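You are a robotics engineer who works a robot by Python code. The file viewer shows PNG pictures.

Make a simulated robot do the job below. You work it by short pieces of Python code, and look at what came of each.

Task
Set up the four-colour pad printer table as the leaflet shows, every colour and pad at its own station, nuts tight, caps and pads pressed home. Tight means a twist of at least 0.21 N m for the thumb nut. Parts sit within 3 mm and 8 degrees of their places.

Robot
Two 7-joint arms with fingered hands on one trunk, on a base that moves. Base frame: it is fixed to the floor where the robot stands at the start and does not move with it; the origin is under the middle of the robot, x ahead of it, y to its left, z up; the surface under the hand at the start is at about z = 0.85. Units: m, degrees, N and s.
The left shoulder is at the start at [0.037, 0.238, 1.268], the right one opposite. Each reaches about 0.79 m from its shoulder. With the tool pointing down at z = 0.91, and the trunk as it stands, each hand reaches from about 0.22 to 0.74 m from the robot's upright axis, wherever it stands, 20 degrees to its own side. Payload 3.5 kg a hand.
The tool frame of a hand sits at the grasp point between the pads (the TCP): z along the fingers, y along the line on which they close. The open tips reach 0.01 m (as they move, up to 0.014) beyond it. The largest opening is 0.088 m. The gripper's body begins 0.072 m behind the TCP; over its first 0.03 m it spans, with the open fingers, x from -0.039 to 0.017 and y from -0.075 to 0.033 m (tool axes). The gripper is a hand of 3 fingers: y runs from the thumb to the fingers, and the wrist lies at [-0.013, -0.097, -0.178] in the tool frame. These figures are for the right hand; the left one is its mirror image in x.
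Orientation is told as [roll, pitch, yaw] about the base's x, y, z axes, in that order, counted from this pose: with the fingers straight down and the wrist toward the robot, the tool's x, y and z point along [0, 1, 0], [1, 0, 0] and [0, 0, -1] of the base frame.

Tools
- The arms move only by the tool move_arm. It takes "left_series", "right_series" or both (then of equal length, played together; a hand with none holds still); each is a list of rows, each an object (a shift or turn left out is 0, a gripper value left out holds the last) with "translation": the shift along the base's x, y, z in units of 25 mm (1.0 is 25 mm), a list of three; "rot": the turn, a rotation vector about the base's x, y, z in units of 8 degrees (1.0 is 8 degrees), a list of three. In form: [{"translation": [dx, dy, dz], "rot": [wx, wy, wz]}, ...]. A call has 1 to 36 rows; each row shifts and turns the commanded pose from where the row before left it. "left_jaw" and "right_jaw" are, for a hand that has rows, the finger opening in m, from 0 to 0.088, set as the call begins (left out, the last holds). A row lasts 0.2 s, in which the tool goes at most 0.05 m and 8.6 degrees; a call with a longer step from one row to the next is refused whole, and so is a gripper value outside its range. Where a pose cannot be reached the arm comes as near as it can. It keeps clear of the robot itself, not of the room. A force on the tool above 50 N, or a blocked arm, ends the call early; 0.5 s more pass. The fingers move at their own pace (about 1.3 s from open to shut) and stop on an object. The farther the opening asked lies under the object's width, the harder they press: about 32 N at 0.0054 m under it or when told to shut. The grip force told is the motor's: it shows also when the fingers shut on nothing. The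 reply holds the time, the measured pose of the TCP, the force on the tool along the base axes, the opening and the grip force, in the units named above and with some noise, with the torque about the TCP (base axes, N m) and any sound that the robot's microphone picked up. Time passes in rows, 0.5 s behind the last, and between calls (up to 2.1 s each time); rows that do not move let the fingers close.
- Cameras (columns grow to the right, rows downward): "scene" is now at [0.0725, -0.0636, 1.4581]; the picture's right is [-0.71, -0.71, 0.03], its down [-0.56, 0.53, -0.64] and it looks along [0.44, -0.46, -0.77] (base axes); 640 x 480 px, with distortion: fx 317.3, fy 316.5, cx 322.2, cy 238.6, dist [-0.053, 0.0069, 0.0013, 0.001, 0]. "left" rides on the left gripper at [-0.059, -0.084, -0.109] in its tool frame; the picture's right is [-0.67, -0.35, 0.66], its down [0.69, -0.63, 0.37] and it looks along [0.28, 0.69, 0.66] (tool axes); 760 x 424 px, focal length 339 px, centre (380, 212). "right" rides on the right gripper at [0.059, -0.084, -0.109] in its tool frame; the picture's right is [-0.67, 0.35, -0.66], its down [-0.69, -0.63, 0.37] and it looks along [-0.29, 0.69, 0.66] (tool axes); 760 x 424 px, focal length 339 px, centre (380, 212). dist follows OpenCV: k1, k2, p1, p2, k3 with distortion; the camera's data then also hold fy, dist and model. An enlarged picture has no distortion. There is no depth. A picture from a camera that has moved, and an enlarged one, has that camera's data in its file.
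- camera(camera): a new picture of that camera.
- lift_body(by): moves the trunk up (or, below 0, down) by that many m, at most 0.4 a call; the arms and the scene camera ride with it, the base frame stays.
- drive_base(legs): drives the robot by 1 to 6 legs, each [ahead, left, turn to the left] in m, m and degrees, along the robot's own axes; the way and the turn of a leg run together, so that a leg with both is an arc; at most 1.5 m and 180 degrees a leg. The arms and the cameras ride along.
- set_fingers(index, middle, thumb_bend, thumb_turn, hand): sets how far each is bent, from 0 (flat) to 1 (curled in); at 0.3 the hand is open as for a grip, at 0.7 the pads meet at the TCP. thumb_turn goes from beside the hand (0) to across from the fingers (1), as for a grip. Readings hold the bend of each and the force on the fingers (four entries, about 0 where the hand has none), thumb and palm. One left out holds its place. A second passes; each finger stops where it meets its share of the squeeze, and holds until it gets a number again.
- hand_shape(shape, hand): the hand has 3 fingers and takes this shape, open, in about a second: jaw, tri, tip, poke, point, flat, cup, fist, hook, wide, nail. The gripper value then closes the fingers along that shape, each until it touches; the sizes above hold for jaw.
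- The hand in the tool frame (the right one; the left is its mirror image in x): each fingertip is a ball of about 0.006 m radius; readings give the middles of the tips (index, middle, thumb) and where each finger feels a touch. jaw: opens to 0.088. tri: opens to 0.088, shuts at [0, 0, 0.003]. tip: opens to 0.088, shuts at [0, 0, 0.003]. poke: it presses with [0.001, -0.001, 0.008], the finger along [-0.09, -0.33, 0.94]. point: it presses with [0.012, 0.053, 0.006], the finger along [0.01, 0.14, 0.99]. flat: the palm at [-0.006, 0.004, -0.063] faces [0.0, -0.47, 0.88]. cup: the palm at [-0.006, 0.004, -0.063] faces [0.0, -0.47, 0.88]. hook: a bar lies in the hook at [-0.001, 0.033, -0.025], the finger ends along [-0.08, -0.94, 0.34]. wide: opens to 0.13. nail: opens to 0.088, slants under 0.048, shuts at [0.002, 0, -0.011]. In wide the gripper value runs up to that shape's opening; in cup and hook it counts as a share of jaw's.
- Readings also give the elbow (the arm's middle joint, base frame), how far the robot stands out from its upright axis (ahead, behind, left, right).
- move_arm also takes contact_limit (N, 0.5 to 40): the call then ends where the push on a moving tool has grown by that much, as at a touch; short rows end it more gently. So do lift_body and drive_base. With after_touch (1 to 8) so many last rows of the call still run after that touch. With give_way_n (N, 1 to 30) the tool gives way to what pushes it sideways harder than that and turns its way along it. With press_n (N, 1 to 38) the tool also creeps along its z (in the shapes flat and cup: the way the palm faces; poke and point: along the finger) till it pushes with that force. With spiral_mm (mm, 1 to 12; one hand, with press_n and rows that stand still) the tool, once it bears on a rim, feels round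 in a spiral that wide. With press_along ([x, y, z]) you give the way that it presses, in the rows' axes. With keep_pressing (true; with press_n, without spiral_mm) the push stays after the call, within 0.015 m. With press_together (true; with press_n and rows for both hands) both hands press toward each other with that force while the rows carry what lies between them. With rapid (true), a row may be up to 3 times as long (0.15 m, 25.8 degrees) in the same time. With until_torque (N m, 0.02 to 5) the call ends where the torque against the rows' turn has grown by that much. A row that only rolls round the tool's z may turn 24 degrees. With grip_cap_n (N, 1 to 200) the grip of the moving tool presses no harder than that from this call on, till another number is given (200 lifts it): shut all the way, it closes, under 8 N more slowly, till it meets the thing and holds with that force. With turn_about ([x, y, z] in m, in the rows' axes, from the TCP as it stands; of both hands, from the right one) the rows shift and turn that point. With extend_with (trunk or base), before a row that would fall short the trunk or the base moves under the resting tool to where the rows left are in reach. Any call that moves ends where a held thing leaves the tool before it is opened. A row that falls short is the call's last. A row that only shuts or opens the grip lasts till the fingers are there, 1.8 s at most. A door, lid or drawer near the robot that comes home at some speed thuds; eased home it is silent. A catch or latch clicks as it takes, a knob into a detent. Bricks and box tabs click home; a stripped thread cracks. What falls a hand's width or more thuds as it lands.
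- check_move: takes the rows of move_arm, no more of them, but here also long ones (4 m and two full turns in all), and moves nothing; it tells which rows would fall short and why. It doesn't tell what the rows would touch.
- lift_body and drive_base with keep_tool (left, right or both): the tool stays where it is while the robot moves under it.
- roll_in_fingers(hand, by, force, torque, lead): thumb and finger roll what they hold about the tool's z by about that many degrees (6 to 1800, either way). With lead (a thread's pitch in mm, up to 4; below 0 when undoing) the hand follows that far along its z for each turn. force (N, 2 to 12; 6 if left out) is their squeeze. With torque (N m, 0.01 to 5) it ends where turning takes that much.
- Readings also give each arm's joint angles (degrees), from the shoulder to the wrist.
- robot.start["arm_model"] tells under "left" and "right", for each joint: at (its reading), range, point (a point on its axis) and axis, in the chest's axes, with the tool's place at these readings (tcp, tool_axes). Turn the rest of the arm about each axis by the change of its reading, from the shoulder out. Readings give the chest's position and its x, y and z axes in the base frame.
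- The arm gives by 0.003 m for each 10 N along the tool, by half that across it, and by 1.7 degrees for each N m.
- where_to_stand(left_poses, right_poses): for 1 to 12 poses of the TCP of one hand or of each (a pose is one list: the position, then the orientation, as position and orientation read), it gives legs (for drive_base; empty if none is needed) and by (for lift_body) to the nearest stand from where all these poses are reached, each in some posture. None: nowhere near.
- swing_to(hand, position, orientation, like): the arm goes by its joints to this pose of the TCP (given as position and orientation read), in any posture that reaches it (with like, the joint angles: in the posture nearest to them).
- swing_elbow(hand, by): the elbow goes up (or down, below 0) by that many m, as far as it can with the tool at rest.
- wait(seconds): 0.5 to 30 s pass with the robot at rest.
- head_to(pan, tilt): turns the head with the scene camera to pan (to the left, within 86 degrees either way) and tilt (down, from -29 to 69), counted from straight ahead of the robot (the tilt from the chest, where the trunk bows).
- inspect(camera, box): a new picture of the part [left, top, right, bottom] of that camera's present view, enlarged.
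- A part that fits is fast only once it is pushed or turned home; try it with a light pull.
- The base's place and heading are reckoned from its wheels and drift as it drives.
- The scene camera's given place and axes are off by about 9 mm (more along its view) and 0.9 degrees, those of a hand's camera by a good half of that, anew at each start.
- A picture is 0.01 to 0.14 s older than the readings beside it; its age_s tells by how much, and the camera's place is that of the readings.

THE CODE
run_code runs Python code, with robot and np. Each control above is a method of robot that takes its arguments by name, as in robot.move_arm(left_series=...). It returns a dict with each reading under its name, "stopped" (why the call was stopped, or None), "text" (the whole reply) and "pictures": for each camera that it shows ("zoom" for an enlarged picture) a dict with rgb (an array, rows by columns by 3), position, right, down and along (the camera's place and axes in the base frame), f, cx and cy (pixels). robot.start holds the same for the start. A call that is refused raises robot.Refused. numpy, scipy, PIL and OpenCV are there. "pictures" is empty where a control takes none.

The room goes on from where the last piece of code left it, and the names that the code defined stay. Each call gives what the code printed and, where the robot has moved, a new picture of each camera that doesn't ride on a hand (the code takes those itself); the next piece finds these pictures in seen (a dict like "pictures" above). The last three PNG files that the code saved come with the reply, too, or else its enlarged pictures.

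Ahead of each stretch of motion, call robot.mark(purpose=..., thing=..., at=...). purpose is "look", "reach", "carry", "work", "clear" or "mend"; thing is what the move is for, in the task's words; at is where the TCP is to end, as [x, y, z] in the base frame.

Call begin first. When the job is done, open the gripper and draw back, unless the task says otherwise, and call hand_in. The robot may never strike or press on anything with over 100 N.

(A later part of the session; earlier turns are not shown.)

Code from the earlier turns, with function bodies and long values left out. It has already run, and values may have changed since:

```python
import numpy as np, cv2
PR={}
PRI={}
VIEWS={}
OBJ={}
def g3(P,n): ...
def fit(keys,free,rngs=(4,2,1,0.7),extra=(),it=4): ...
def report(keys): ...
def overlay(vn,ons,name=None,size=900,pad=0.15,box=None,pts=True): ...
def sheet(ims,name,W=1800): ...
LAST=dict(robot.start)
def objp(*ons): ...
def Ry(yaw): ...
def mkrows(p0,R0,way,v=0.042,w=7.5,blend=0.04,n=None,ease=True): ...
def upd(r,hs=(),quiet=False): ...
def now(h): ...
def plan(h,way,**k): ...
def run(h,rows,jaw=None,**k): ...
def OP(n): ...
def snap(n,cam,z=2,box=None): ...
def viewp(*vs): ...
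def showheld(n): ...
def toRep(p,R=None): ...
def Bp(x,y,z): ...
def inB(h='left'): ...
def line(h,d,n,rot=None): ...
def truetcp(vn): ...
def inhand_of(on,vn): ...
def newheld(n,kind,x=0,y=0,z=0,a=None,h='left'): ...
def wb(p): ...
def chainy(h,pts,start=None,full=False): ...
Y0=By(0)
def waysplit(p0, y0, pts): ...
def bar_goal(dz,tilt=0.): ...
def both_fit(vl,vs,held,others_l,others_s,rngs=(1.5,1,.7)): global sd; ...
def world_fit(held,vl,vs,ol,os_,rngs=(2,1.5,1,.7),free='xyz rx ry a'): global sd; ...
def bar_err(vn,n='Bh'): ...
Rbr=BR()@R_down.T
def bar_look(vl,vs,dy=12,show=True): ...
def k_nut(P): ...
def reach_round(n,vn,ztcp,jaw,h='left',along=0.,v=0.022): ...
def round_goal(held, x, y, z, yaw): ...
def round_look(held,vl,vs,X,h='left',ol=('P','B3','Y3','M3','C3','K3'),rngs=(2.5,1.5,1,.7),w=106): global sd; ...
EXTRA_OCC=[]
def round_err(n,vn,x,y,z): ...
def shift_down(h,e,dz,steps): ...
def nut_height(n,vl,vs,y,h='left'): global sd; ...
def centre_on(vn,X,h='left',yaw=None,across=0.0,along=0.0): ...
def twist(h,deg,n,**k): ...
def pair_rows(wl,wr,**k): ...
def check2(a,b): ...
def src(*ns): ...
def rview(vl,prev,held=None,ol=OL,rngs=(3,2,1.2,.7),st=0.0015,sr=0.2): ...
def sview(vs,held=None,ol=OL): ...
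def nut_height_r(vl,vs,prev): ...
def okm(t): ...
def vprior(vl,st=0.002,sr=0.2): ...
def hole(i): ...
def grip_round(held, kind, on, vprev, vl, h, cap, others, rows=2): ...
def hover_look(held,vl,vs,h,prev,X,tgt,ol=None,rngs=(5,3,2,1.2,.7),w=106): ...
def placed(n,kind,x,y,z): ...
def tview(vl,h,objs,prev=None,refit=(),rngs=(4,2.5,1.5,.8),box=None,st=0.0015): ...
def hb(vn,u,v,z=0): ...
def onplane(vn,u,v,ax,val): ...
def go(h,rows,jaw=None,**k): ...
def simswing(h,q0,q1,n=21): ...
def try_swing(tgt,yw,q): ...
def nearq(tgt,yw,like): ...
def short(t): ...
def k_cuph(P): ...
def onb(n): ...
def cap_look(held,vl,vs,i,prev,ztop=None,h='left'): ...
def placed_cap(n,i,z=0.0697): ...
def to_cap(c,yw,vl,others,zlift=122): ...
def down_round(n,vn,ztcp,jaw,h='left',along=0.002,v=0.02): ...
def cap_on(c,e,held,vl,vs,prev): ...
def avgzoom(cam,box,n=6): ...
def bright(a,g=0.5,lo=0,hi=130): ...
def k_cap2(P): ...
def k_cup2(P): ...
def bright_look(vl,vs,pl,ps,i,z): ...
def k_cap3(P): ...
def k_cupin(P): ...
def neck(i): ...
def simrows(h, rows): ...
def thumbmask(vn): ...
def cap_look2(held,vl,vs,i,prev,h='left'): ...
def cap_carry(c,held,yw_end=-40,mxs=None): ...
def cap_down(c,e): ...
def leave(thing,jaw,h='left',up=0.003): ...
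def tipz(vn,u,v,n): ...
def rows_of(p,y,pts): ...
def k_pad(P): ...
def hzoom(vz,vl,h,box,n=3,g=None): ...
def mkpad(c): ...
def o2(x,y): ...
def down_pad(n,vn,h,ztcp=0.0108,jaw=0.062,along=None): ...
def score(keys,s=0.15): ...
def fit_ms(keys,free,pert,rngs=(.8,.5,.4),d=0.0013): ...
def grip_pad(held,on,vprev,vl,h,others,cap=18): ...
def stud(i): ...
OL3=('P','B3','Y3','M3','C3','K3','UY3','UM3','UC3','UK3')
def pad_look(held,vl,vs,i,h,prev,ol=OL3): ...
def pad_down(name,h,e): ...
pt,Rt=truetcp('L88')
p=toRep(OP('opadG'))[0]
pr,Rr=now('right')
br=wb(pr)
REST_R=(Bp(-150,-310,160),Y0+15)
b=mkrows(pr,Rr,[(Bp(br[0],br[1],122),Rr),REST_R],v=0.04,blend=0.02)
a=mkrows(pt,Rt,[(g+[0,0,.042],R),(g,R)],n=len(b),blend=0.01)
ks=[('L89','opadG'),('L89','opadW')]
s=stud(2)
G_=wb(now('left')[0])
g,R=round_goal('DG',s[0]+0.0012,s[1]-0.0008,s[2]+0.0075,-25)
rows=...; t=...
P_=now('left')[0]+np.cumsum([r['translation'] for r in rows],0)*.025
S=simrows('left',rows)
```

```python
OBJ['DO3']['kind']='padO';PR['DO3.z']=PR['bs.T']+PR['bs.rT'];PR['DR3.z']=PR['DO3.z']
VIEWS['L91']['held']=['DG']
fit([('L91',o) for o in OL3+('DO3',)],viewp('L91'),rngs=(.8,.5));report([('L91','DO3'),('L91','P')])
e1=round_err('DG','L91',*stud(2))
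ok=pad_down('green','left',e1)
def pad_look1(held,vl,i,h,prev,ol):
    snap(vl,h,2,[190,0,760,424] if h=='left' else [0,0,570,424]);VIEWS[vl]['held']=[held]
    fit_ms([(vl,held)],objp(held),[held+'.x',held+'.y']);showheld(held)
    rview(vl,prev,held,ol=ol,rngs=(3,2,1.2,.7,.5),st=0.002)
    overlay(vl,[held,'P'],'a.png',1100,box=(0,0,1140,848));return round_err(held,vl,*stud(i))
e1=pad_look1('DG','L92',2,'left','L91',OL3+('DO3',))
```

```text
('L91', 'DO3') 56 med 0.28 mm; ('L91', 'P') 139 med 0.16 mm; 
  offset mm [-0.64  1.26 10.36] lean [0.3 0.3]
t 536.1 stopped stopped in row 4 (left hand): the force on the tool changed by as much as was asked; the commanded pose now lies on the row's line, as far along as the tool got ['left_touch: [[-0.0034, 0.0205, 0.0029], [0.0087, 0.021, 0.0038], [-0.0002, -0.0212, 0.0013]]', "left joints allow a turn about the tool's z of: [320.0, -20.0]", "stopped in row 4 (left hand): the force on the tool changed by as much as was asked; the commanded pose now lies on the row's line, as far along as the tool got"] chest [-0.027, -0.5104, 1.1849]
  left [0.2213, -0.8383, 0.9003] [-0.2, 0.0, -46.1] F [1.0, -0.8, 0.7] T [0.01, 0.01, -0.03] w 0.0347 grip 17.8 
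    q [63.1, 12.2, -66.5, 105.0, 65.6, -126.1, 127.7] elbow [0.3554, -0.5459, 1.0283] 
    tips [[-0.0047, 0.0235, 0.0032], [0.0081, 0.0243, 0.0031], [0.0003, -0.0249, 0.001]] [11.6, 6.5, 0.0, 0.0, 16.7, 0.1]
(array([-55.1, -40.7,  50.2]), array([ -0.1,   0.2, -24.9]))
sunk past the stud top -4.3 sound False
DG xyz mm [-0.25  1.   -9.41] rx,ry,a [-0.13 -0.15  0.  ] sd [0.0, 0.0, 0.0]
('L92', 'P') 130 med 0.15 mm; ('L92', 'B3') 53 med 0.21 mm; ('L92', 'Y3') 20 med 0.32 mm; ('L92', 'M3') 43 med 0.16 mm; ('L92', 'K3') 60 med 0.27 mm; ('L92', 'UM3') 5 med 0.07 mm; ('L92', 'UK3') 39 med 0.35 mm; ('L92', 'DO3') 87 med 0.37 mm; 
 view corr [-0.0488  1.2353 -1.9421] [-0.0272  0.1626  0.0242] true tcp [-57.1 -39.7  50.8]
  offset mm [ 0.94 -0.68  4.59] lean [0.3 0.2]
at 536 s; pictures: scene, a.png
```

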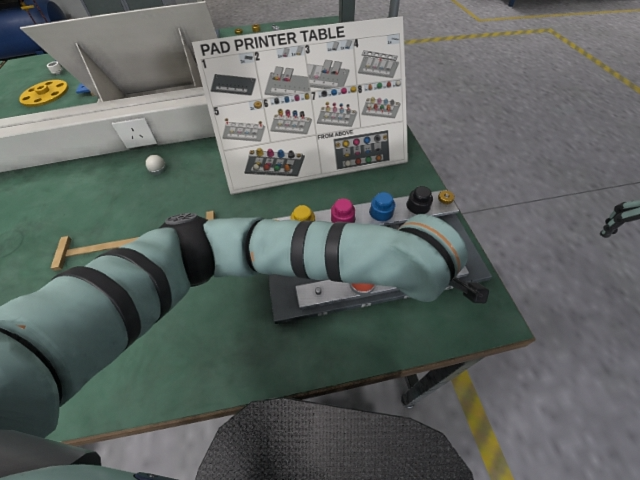

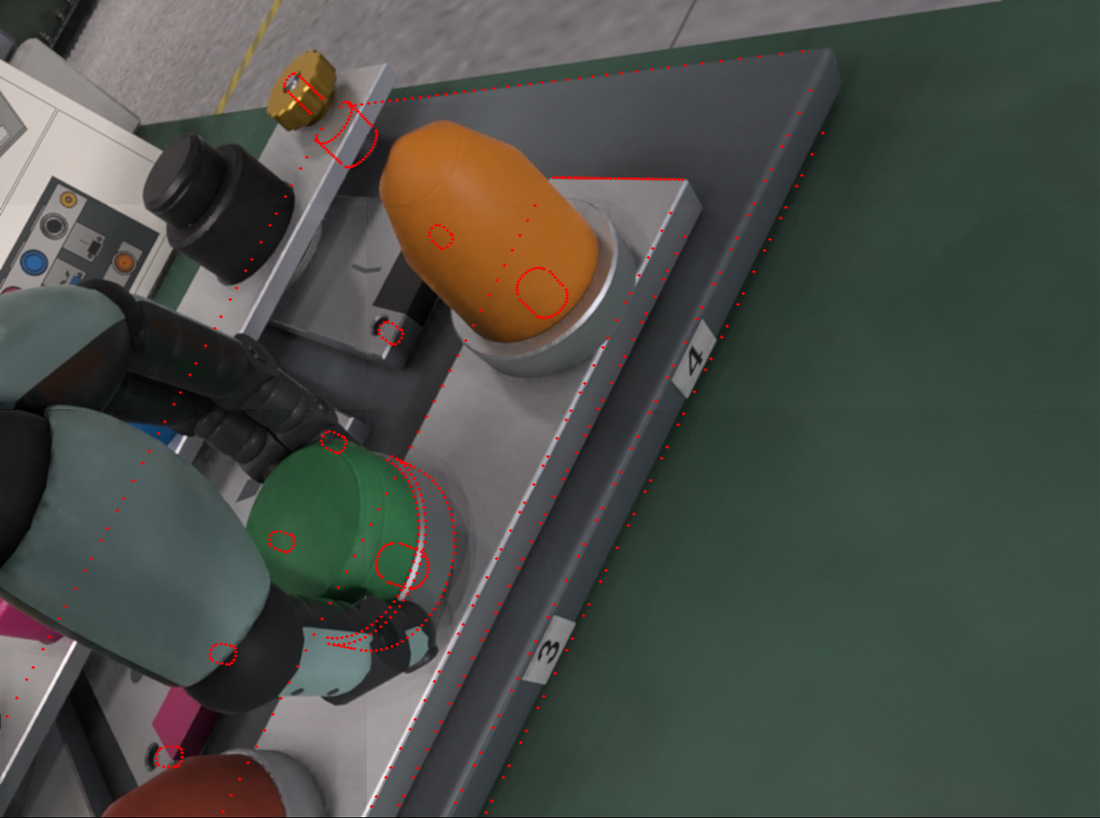

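```python
z0=inB('left')[0][2]
robot.mark(purpose='work',thing='press the green pad home',at=[float(x) for x in now('left')[0]-[0,0,.0125]])
r=run('left',line('left',Rbr@np.array([-0.0012,0.0007,0]),1)+[{}]*6,press_n=5);print(inB('left'),z0)
e1=pad_look1('DG','L93',2,'left','L92',OL3+('DO3',))
```

```text
t 537.9 stopped None ['left_mean force: [0.85, -2.05, 3.97]', 'left_touch: [[-0.0039, 0.0203, 0.003], [0.008, 0.021, 0.0029], [-0.0005, -0.0205, 0.0024]]', 'right_mean force: [0.05, -0.22, 0.01]', "left joints allow a turn about the tool's z of: [320.0, -20.0]"] chest [-0.0272, -0.5105, 1.1849]
  left [0.2229, -0.8378, 0.8999] [-0.2, -0.1, -46.1] F [0.3, -0.6, 4.1] T [0.01, 0.03, 0.02] w 0.0346 grip 17.8 
    q [62.9, 12.2, -66.6, 105.2, 65.5, -126.2, 127.8] elbow [0.3533, -0.5482, 1.028] 
    tips [[-0.0047, 0.0235, 0.0032], [0.0081, 0.0243, 0.0031], [0.0003, -0.0249, 0.001]] [11.9, 7.0, 0.0, 0.0, 16.9, 0.0]
(array([-55.6, -39.9,  49.8]), array([ -0.2,   0.1, -24.9])) 50.2
DG xyz mm [ 0.05  1.27 -9.36] rx,ry,a [-0.15 -0.12  0.  ] sd [0.0, 0.0, 0.0]
('L93', 'P') 127 med 0.12 mm; ('L93', 'B3') 54 med 0.22 mm; ('L93', 'Y3') 28 med 0.36 mm; ('L93', 'M3') 42 med 0.17 mm; ('L93', 'C3') 2 med 0.12 mm; ('L93', 'K3') 59 med 0.26 mm; ('L93', 'UM3') 5 med 0.06 mm; ('L93', 'UK3') 39 med 0.36 mm; ('L93', 'DO3') 92 med 0.36 mm; 
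 view corr [ 0.002   1.1201 -1.8274] [-0.032   0.1624  0.0168] true tcp [-57.6 -38.9  50.3]
  offset mm [0.92 0.15 4.14] lean [0.3 0.3]
at 538 s; pictures: scene, a.png
```

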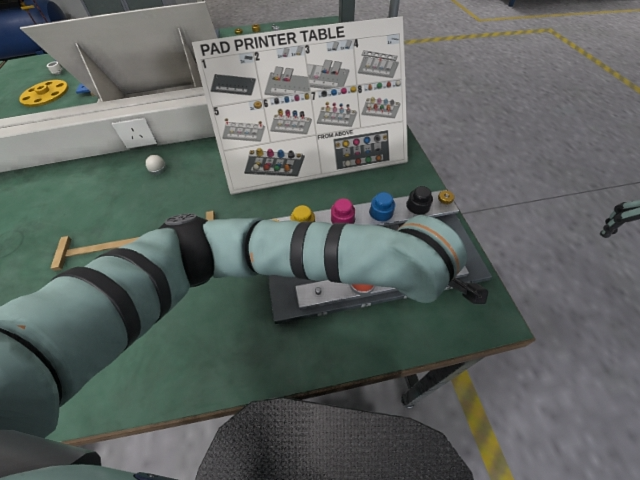

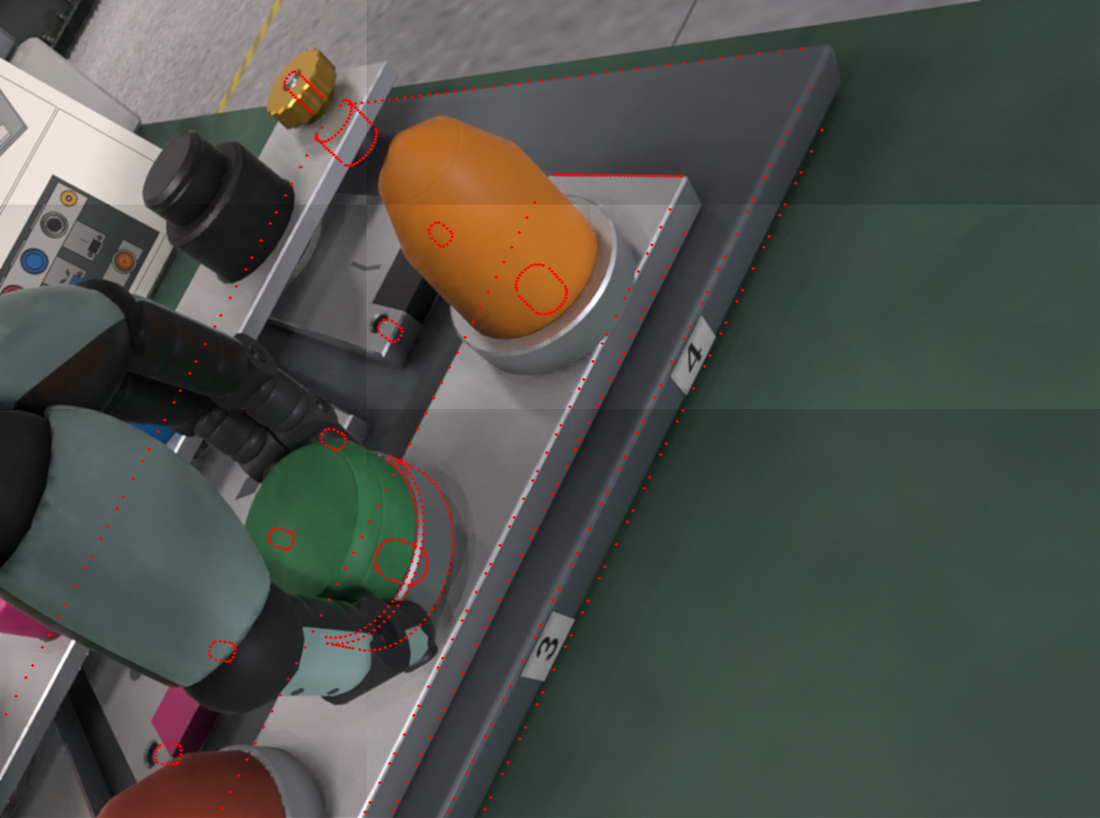

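```python
z0=inB('left')[0][2]
r=run('left',line('left',Rbr@np.array([-0.0028,-0.0004,0]),4)+[{}]*4,press_n=4);print(inB('left'),z0)
if z0-inB('left')[0][2]>2.8:
    r=run('left',[{}]*7,press_n=14);print(inB('left'))
e1=pad_look1('DG','L94',2,'left','L93',OL3+('DO3',))
```

```text
t 539.8 stopped None ['left_mean force: [0.88, -0.74, 0.15]', 'left_touch: [[-0.004, 0.0211, 0.0024], [0.0075, 0.0218, 0.003], [-0.0003, -0.0212, 0.0017]]', 'right_mean force: [-0.25, -0.09, -0.25]', "left joints allow a turn about the tool's z of: [320.0, -20.0]"] chest [-0.0268, -0.5106, 1.1849]
  left [0.2188, -0.8368, 0.8915] [-0.2, 0.0, -46.1] F [0.7, -1.1, -1.3] T [-0.02, -0.01, -0.02] w 0.0343 grip 18.1 
    q [62.3, 12.0, -67.5, 104.8, 64.2, -125.3, 127.7] elbow [0.3526, -0.545, 1.0258] 
    tips [[-0.0047, 0.0235, 0.0032], [0.0081, 0.0243, 0.0031], [0.0003, -0.0249, 0.001]] [11.7, 6.9, 0.1, 0.1, 16.6, 0.0]
(array([-57.9, -40.6,  41.2]), array([ -0.1,   0. , -24.9])) 49.8
t 541.3 stopped None ['left_mean force: [2.04, -0.42, 10.46]', 'left_touch: [[-0.0031, 0.021, 0.0032], [0.0079, 0.0208, 0.003], [0.0, -0.0209, 0.0022]]', 'right_mean force: [-0.18, 0.2, -0.03]', "left joints allow a turn about the tool's z of: [320.0, -30.0]", 'heard: snap'] chest [-0.0283, -0.51, 1.1849]
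  left [0.2192, -0.8377, 0.89] [-0.4, -0.3, -46.0] F [2.0, -1.3, 13.4] T [0.0, -0.06, 0.05] w 0.0346 grip 18.2 
    q [62.0, 11.9, -67.9, 104.4, 63.0, -124.4, 127.2] elbow [0.3512, -0.5456, 1.0232] 
    tips [[-0.0047, 0.0235, 0.0032], [0.0081, 0.0243, 0.0031], [0.0003, -0.0249, 0.001]] [12.2, 8.1, 0.1, 0.0, 17.3, 0.0]
(array([-58. , -40.5,  39. ]), array([ -0.1,  -0.3, -24.8]))
DG xyz mm [ 0.57  1.79 -9.28] rx,ry,a [-0.21 -0.06  0.  ] sd [0.0, 0.0, 0.0]
('L94', 'P') 125 med 0.09 mm; ('L94', 'B3') 55 med 0.26 mm; ('L94', 'Y3') 25 med 0.08 mm; ('L94', 'M3') 42 med 0.43 mm; ('L94', 'K3') 53 med 0.30 mm; ('L94', 'UK3') 38 med 0.32 mm; ('L94', 'DO3') 107 med 0.18 mm; 
 view corr [ 0.4233  2.103  -3.0175] [0.0176 0.156  0.0221] true tcp [-61.4 -39.   39.7]
  offset mm [-2.12  0.35 -6.41] lean [-0.   0.5]
at 541 s; pictures: scene, a.png
```

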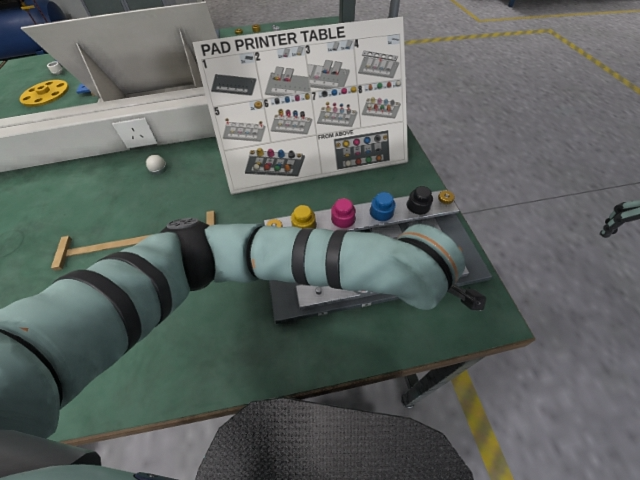

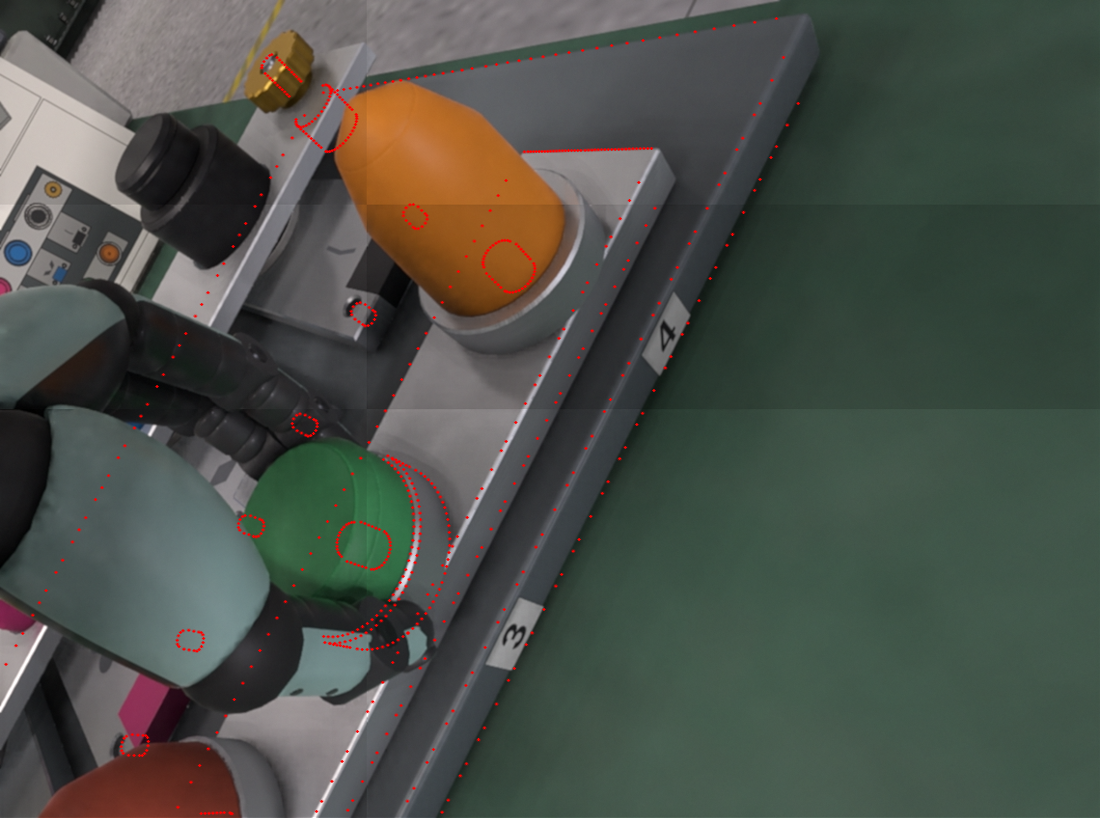

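```python
s=stud(2);placed('DG3','padG',s[0],s[1],PR['DO3.z']);EXTRA_OCC.append('DG3')
leave('green pad',0.06,up=0.004)
W_=wb(toRep(OP('opadW'))[0]);p=wb(now('left')[0]);yw=0
way=[(Bp(p[0],p[1],116),Y0-25),(Bp(150,330,118),Y0-12),(Bp(W_[0]-2,W_[1],80),Y0+yw)]
t=chainy('left',way+[(Bp(W_[0],W_[1],10),Y0+yw),(Bp(W_[0]-14,W_[1]-4,60),Y0+yw),(Bp(110,330,90),Y0-28),(Bp(-58,114,85),Y0-55),(Bp(-58,114,38),Y0-55)]);print(t);assert t.startswith('every')
robot.mark(purpose='reach',thing='white pad',at=[float(x) for x in Bp(W_[0],W_[1],10.5)])
go('left',plan('left',way,v=0.045,blend=0.022),jaw=0.064)
snap('L95','left',2,[190,0,760,424]);vprior('L95',0.0012,0.1)
fit([('L95','opadW')],['opadW.x','opadW.y'],rngs=(4,3,2,1))
fit_ms([('L95','opadW')],['opadW.x','opadW.y'],['opadW.x','opadW.y']);report([('L95','opadW')]);inhand_of('opadW','L95');print(onb('opadW')*1e3,LAST['left_position'][2]-PR['zt'])
sheet([overlay('L95',['opadW'],None,1000,box=(0,0,1140,848)),overlay('L95',['opadW'],None,750,pad=0.6)],'a.png')
```

```text
t 542.6 stopped None ['left_mean force: [0.83, -0.09, 1.58]', 'right_mean force: [0.02, -0.07, 0.21]', "left joints allow a turn about the tool's z of: [320.0, -20.0]"] chest [-0.0276, -0.5119, 1.185]
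  left [0.2194, -0.8371, 0.887] [-0.4, -0.3, -46.0] F [-0.2, 0.3, -1.0] T [0.03, 0.01, 0.01] w 0.061 grip 0.0 
    q [61.8, 11.8, -68.1, 104.6, 62.9, -124.7, 127.5] elbow [0.3516, -0.5454, 1.0238] 
    tips [[-0.0056, 0.038, 0.0029], [0.0086, 0.0368, 0.0037], [0.001, -0.0374, 0.0019]] [0.1, 0.0, 0.1, 0.0, 0.0, 0.1]
every row is in reach
t 547.3 stopped None ["left joints allow a turn about the tool's z of: [40.0, -70.0]"] chest [-0.0254, -0.5108, 1.1859]
  left [0.7815, -0.5455, 0.9309] [0.1, 0.0, -21.6] F [0.2, -1.0, 0.6] T [0.03, -0.03, 0.01] w 0.064 grip 0.1 
    q [50.5, 56.6, -23.8, 56.6, 68.9, -71.5, 40.6] elbow [0.4571, -0.3354, 1.0955] 
    tips [[-0.0056, 0.038, 0.0029], [0.0092, 0.0388, 0.0025], [-0.0006, -0.0388, 0.0009]] [0.0, 0.1, 0.0, 0.0, 0.0, 0.0]
(array([360.1, 433.9,  81.4]), array([ 0.3,  0.2, -0.2]))
('L95', 'opadW') 99 med 0.07 mm; 
opadW in hand frame (across, along, up) mm [  3.7  -0.9 -81.4] angles [-0.3 -0.1 21.3]
[363.4985 433.3583   0.    ] 0.08074283886430189
at 547 s; pictures: scene, a.png
```

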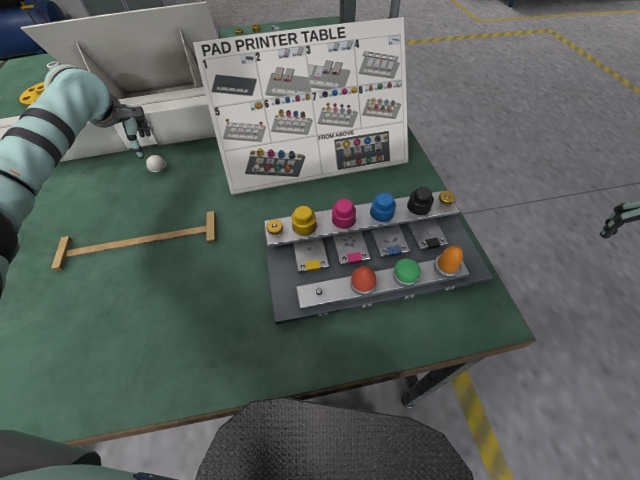

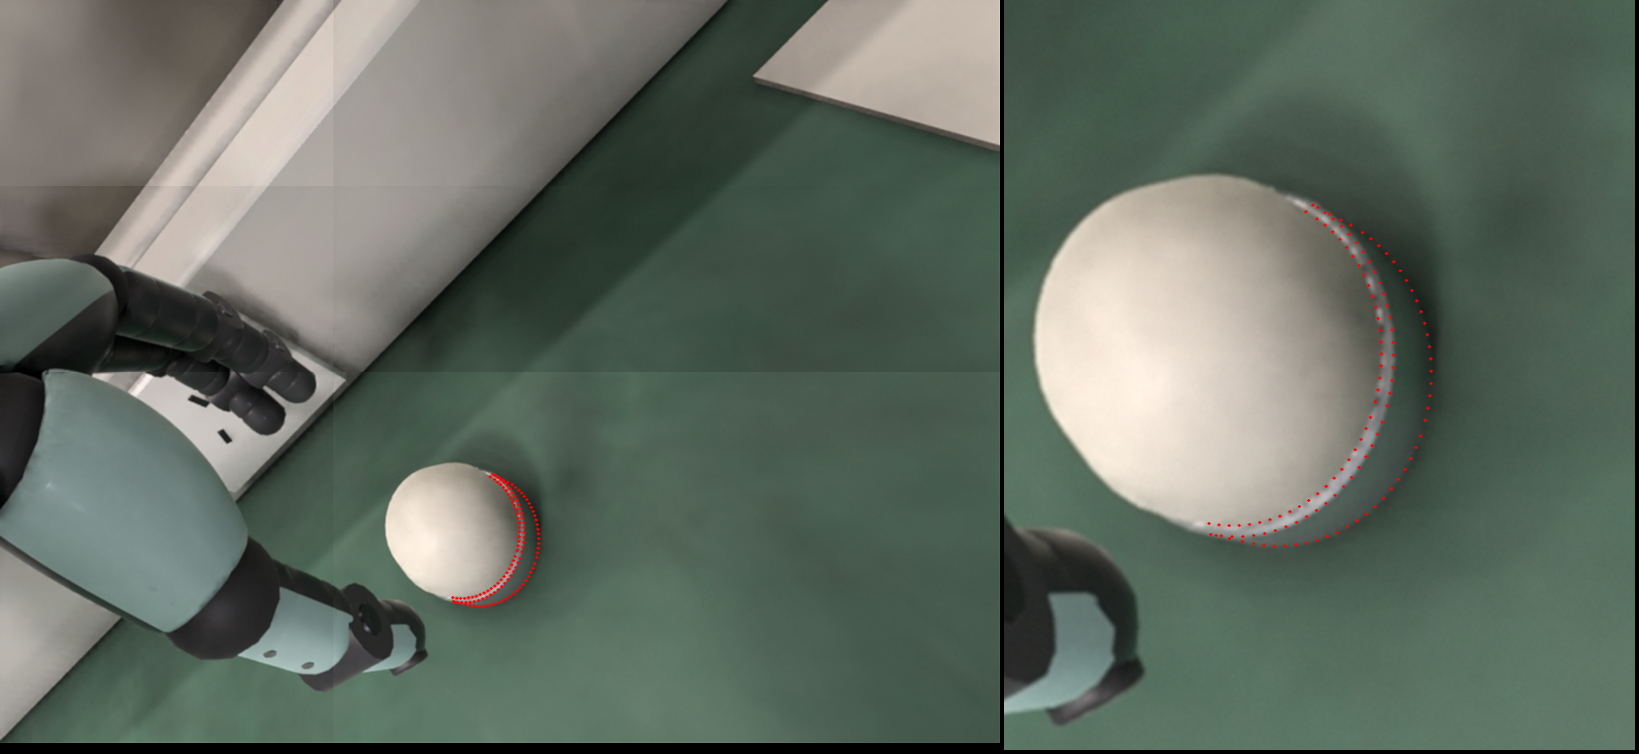

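```python
down_pad('opadW','L95','left',ztcp=0.0106)
snap('L96','left',2,[190,0,760,424]);vprior('L96',0.0012,0.1)
ks=[('L96','opadW')];fit_ms(ks,viewp('L96'),['L96.t0','L96.t1']);report(ks);print(g3(PR,'L96.t')*1e3);inhand_of('opadW','L96');print(LAST['left_position'][2]-PR['zt'])
overlay('L96',['opadW'],'a.png',900,box=(100,330,600,780))
```

```text
t 548.6 stopped None ['left_touch: [-, [0.0073, 0.037, 0.0099], -]', "left joints allow a turn about the tool's z of: [20.0, -50.0]"] chest [-0.0255, -0.5109, 1.186]
  left [0.784, -0.5491, 0.861] [0.1, 0.0, -21.6] F [0.0, -0.2, 1.9] T [-0.04, -0.06, 0.0] w 0.0624 grip 0.1 
    q [49.7, 50.3, -25.5, 46.0, 63.6, -59.6, 33.4] elbow [0.448, -0.3572, 1.0709] 
    tips [[-0.0053, 0.0375, 0.0028], [0.009, 0.0368, 0.0037], [0.0004, -0.0382, 0.0017]] [0.0, 1.7, 0.1, 0.1, 0.1, 0.0]
(array([363. , 432.2,   8.7]), array([ 0.2,  0.2, -0.2]))
('L96', 'opadW') 38 med 0.16 mm; 
[-0.1324 -0.6886  0.1289]
opadW in hand frame (across, along, up) mm [-0.   1.5 -9. ] angles [-0.2 -0.1 21.3]
0.010842838864301929
at 549 s; pictures: scene, a.png
```

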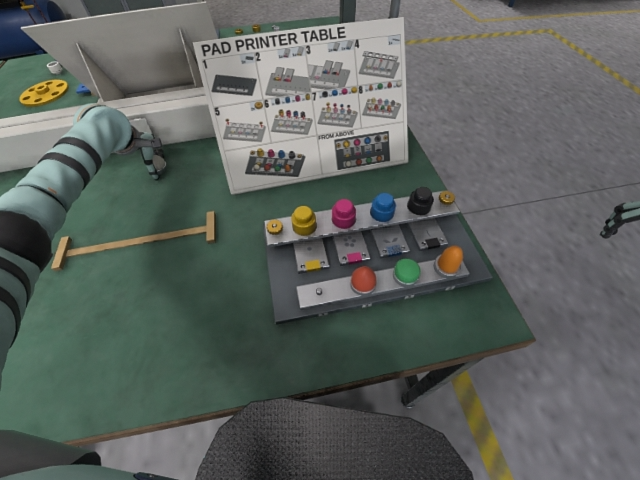

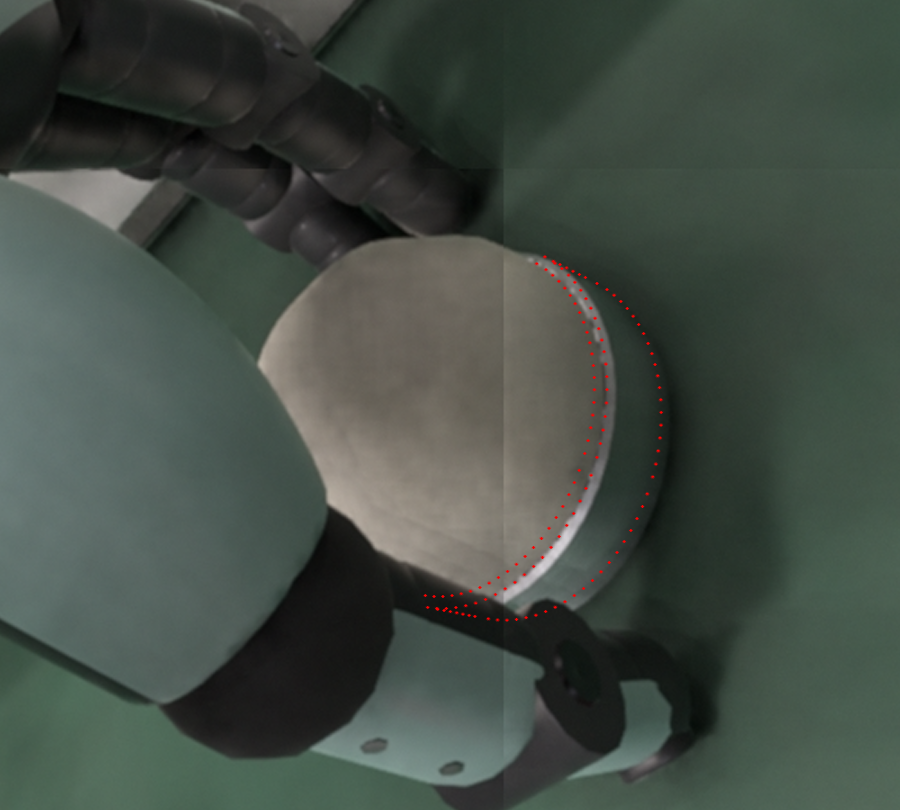

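```python
r=run('left',line('left',[0,0,0.0012],1)+[{}]*7,jaw=0.0,grip_cap_n=18)
if r['left_finger_force']<9: r=run('left',[{}],jaw=0.0)
print(inB('left'))
snap('L97','left',2,[190,0,760,424]);newheld('DW','padW',0.0005,0.001,-0.0107);VIEWS['L97']['held']=['DW']
for k_,s_ in(('x',.002),('y',.002),('z',.0004),('rx',.005),('ry',.005)): PRI['DW.'+k_]=(PR['DW.'+k_],s_)
fit_ms([('L97','DW')],objp('DW'),['DW.x','DW.y'],rngs=(.6,.4),d=0.0008);showheld('DW');report([('L97','DW')])
overlay('L97',['DW'],'a.png',900,box=(100,330,600,780))
```

```text
t 550.5 stopped None ['left_mean force: [-0.09, -0.11, 0.09]', 'left_touch: [[-0.0039, 0.0202, 0.003], [0.0095, 0.0202, 0.0049], [0.0006, -0.0224, 0.0032]]', 'right_mean force: [0.17, 0.16, 0.17]', "left joints allow a turn about the tool's z of: [20.0, -50.0]"] chest [-0.0254, -0.5109, 1.1859]
  left [0.784, -0.5494, 0.8614] [-0.4, 0.1, -21.5] F [1.9, 0.8, 1.0] T [-0.03, 0.02, 0.01] w 0.0342 grip 18.1 
    q [49.7, 50.3, -25.3, 45.9, 64.1, -59.6, 33.1] elbow [0.448, -0.3572, 1.0709] 
    tips [[-0.0048, 0.0228, 0.003], [0.0099, 0.0239, 0.0034], [0.0, -0.0261, 0.0033]] [10.9, 6.8, 0.1, 0.0, 16.8, 0.0]
(array([363.9, 432.2,   9.2]), array([-0.3,  0.2, -0.2]))
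DW xyz mm [  0.42   2.55 -10.68] rx,ry,a [-0.01 -0.    0.  ] sd [0.0, 0.0, 0.0]
('L97', 'DW') 52 med 0.10 mm;
at 551 s; pictures: scene, a.png
```

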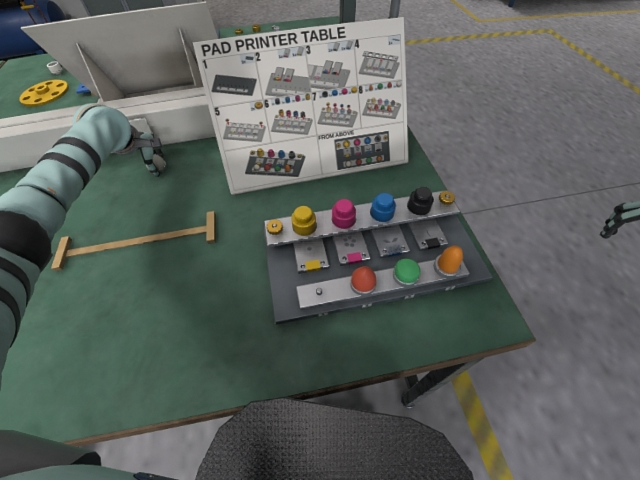

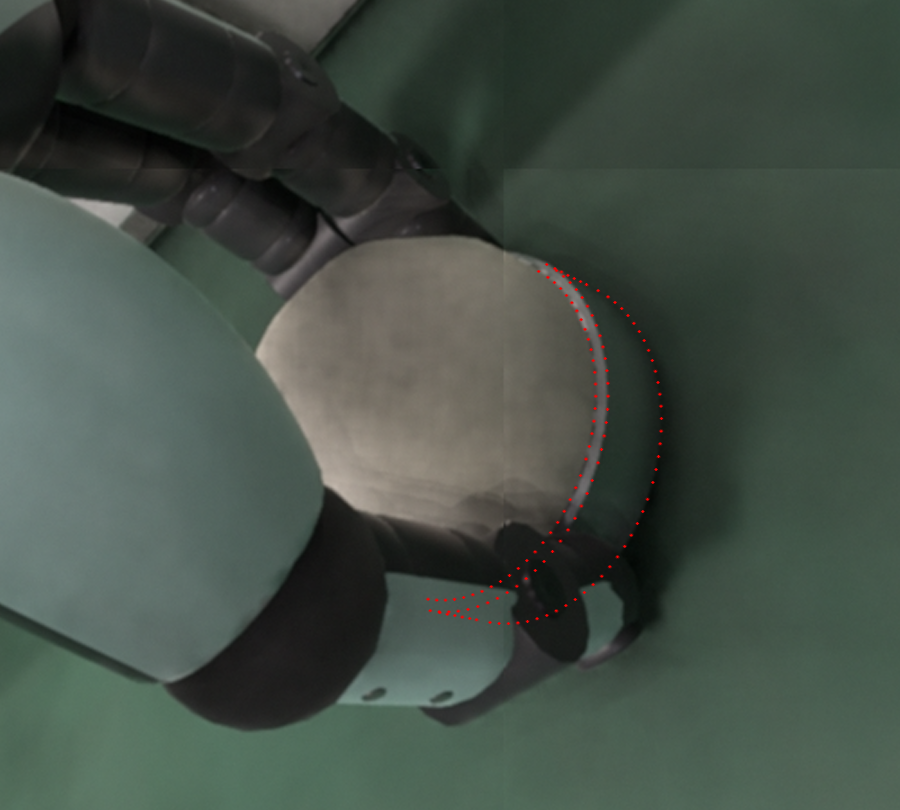

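```python
s=stud(0);W_=wb(now('left')[0])
g,R=round_goal('DW',s[0]+0.001,s[1],s[2]+0.0075,-65)
robot.mark(purpose='carry',thing='white pad to stud 1',at=[float(x) for x in g-[0,0,.016]])
for mid in((110,330),(140,320),(80,340)):
    rows=plan('left',[(Bp(W_[0]-14,W_[1]-4,60),Y0-1),(Bp(mid[0],mid[1],96),Y0-32),(g+[0,0,.036],R),(g,R)],v=0.042,blend=0.02)
    t=robot.check_move(left_series=rows+line('left',[0,0,-.018],2))['text'].split('\n')[0];print(t)
    if t.startswith('every'): break
S=simrows('left',rows);print([np.round(el).tolist() for q,e_,el in S[3::4]+S[-1:]])
assert min(el[2] for q,e_,el in S)>140
go('left',rows)
PRI['DW.z']=(PR['DW.z'],0.0007)
e1,e2=pad_look('DW','L98','S65',0,'left','L91',OL3+('DR3','DG3'))
```

```text
every row is in reach
[[-67.0, 579.0, 230.0], [-116.0, 631.0, 256.0], [-73.0, 575.0, 212.0], [-46.0, 476.0, 158.0], [-54.0, 479.0, 150.0]]
t 555.0 stopped None ['left_touch: [[-0.0038, 0.0189, 0.0031], [0.0089, 0.0204, 0.0034], [0.0, -0.0216, 0.0032]]', "left joints allow a turn about the tool's z of: [290.0, -50.0]"] chest [-0.0265, -0.5108, 1.1854]
  left [0.2752, -0.6937, 0.9057] [-0.4, -0.2, -85.9] F [0.2, 0.4, -0.9] T [0.01, 0.0, 0.02] w 0.0329 grip 17.8 
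    q [38.3, 42.8, -48.3, 136.0, 64.6, -95.6, 64.1] elbow [0.4076, -0.3528, 0.9979] 
    tips [[-0.0048, 0.0228, 0.003], [0.0091, 0.0224, 0.0028], [-0.0008, -0.0259, 0.0029]] [10.9, 6.2, 0.1, 0.0, 16.5, 0.0]
(array([-58.9, 112.6,  56.1]), array([ -0.2,  -0.2, -64.6]))
DW xyz mm [  0.67   2.4  -10.56] rx,ry,a [-0.02 -0.01  0.  ] sd [0.0, 0.0, 0.0]
('L98', 'P') 115 med 0.33 mm; ('L98', 'B3') 59 med 0.36 mm; ('L98', 'Y3') 7 med 0.56 mm; ('L98', 'M3') 23 med 0.58 mm; ('L98', 'C3') 47 med 0.38 mm; ('L98', 'K3') 67 med 0.39 mm; ('L98', 'UY3') 22 med 0.10 mm; ('L98', 'UC3') 16 med 0.65 mm; ('L98', 'UK3') 40 med 0.70 mm; ('L98', 'DR3') 97 med 0.22 mm; ('L98', 'DG3') 76 med 0.36 mm; 
 view corr [ 1.927   1.9174 -1.1526] [ 0.0724 -0.102   0.1155] true tcp [-60.1 114.6  55.2]
  offset mm [0.31 1.08 7.78] lean [-0.1  0.3]
('L98', 'DWw') 57 med 0.12 mm; ('S65', 'DWw') 82 med 0.20 mm; 
  offset mm [0.51 1.17 7.67] lean [-0.1  0.3]
  sd [np.float64(0.39), np.float64(0.39), np.float64(0.76)]
at 555 s; pictures: scene, a.png
```

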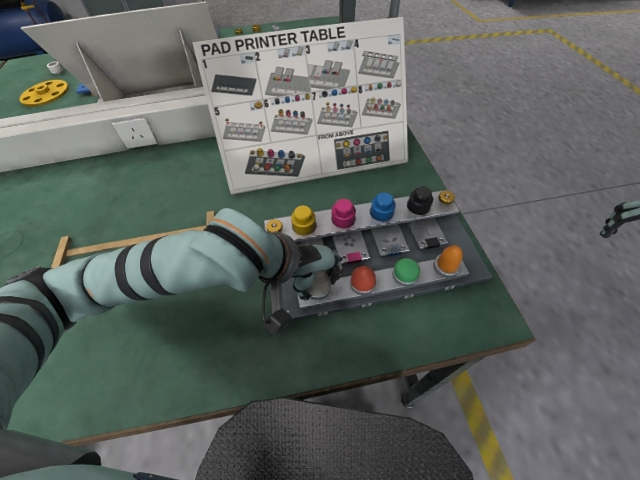

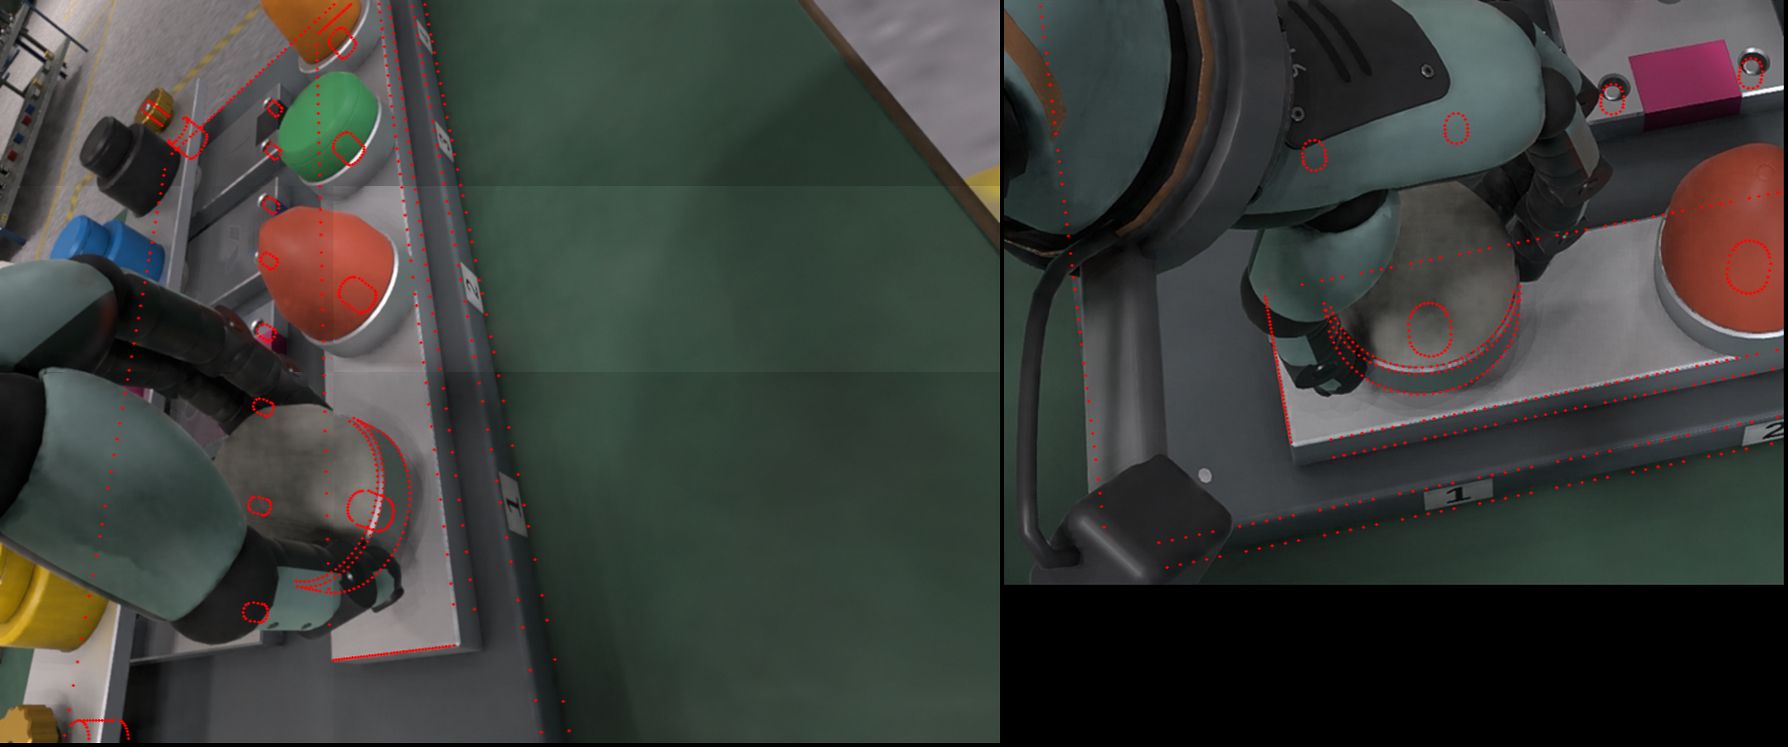

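```python
print(e1,e2)
ok=pad_down('white','left',(e1+e2)/2)
print(ok)
e1,e2=pad_look('DW','L99','S66',0,'left','L98',OL3+('DR3','DG3'))
print(e1,e2)
```

```text
[0.0003 0.0011 0.0078] [0.0005 0.0012 0.0077]
t 556.5 stopped None ['left_touch: [[-0.0034, 0.0197, 0.0027], [0.0092, 0.02, 0.0037], [-0.0001, -0.0216, 0.003]]', "left joints allow a turn about the tool's z of: [290.0, -70.0]"] chest [-0.0266, -0.5109, 1.1854]
  left [0.2724, -0.6945, 0.8893] [-0.4, -0.2, -85.9] F [1.7, 1.0, 2.4] T [0.04, -0.02, 0.0] w 0.0334 grip 17.3 
    q [36.1, 42.2, -49.5, 134.3, 60.9, -92.8, 61.6] elbow [0.3998, -0.3448, 0.9913] 
    tips [[-0.0048, 0.0228, 0.003], [0.0091, 0.0224, 0.0028], [-0.0008, -0.0259, 0.0029]] [10.8, 7.3, 0.1, 0.0, 17.8, 0.0]
(array([-59.1, 112.5,  38.7]), array([ -0.2,  -0.2, -64.6]))
sunk past the stud top 9.7 sound False
t 557.9 stopped None ['left_mean force: [1.4, -0.22, 11.85]', 'left_touch: [[-0.0046, 0.0208, 0.0045], [0.0084, 0.0195, 0.0044], [-0.0011, -0.0238, 0.0039]]', 'right_mean force: [0.08, -0.01, 0.26]', "left joints allow a turn about the tool's z of: [290.0, -70.0]", 'heard: snap'] chest [-0.0272, -0.5099, 1.1845]
  left [0.2724, -0.6949, 0.8891] [-0.2, -0.3, -85.7] F [1.6, -0.9, 12.0] T [0.04, 0.03, -0.01] w 0.0335 grip 17.6 
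    q [36.1, 42.1, -49.5, 134.0, 60.8, -92.6, 61.4] elbow [0.3993, -0.3448, 0.9893] 
    tips [[-0.0048, 0.0228, 0.003], [0.0091, 0.0224, 0.0028], [-0.0016, -0.026, 0.0014]] [14.5, 8.6, 0.0, 0.0, 20.6, 0.1]
sunk past the stud top 10.0 sound True
True
DW xyz mm [  0.91   3.1  -10.53] rx,ry,a [-0.02  0.    0.  ] sd [0.0, 0.0, 0.0]
('L99', 'P') 109 med 0.27 mm; ('L99', 'B3') 66 med 0.31 mm; ('L99', 'Y3') 16 med 0.22 mm; ('L99', 'M3') 12 med 0.76 mm; ('L99', 'C3') 42 med 0.68 mm; ('L99', 'K3') 46 med 0.24 mm; ('L99', 'UC3') 21 med 0.20 mm; ('L99', 'UK3') 35 med 0.92 mm; ('L99', 'DR3') 93 med 0.06 mm; ('L99', 'DG3') 74 med 0.09 mm; 
 view corr [2.3812 0.8983 0.024 ] [ 0.1011 -0.2111  0.162 ] true tcp [-60.1 112.7  37. ]
  offset mm [  1.13  -0.79 -10.39] lean [-0.2  0.4]
('L99', 'DWw') 57 med 0.15 mm; ('S66', 'DWw') 76 med 0.17 mm; 
  offset mm [  1.04  -0.52 -10.21] lean [-0.1  0.4]
  sd [np.float64(0.37), np.float64(0.37), np.float64(0.71)]
[ 0.0011 -0.0008 -0.0104] [ 0.001  -0.0005 -0.0102]
at 558 s; pictures: scene, a.png
```

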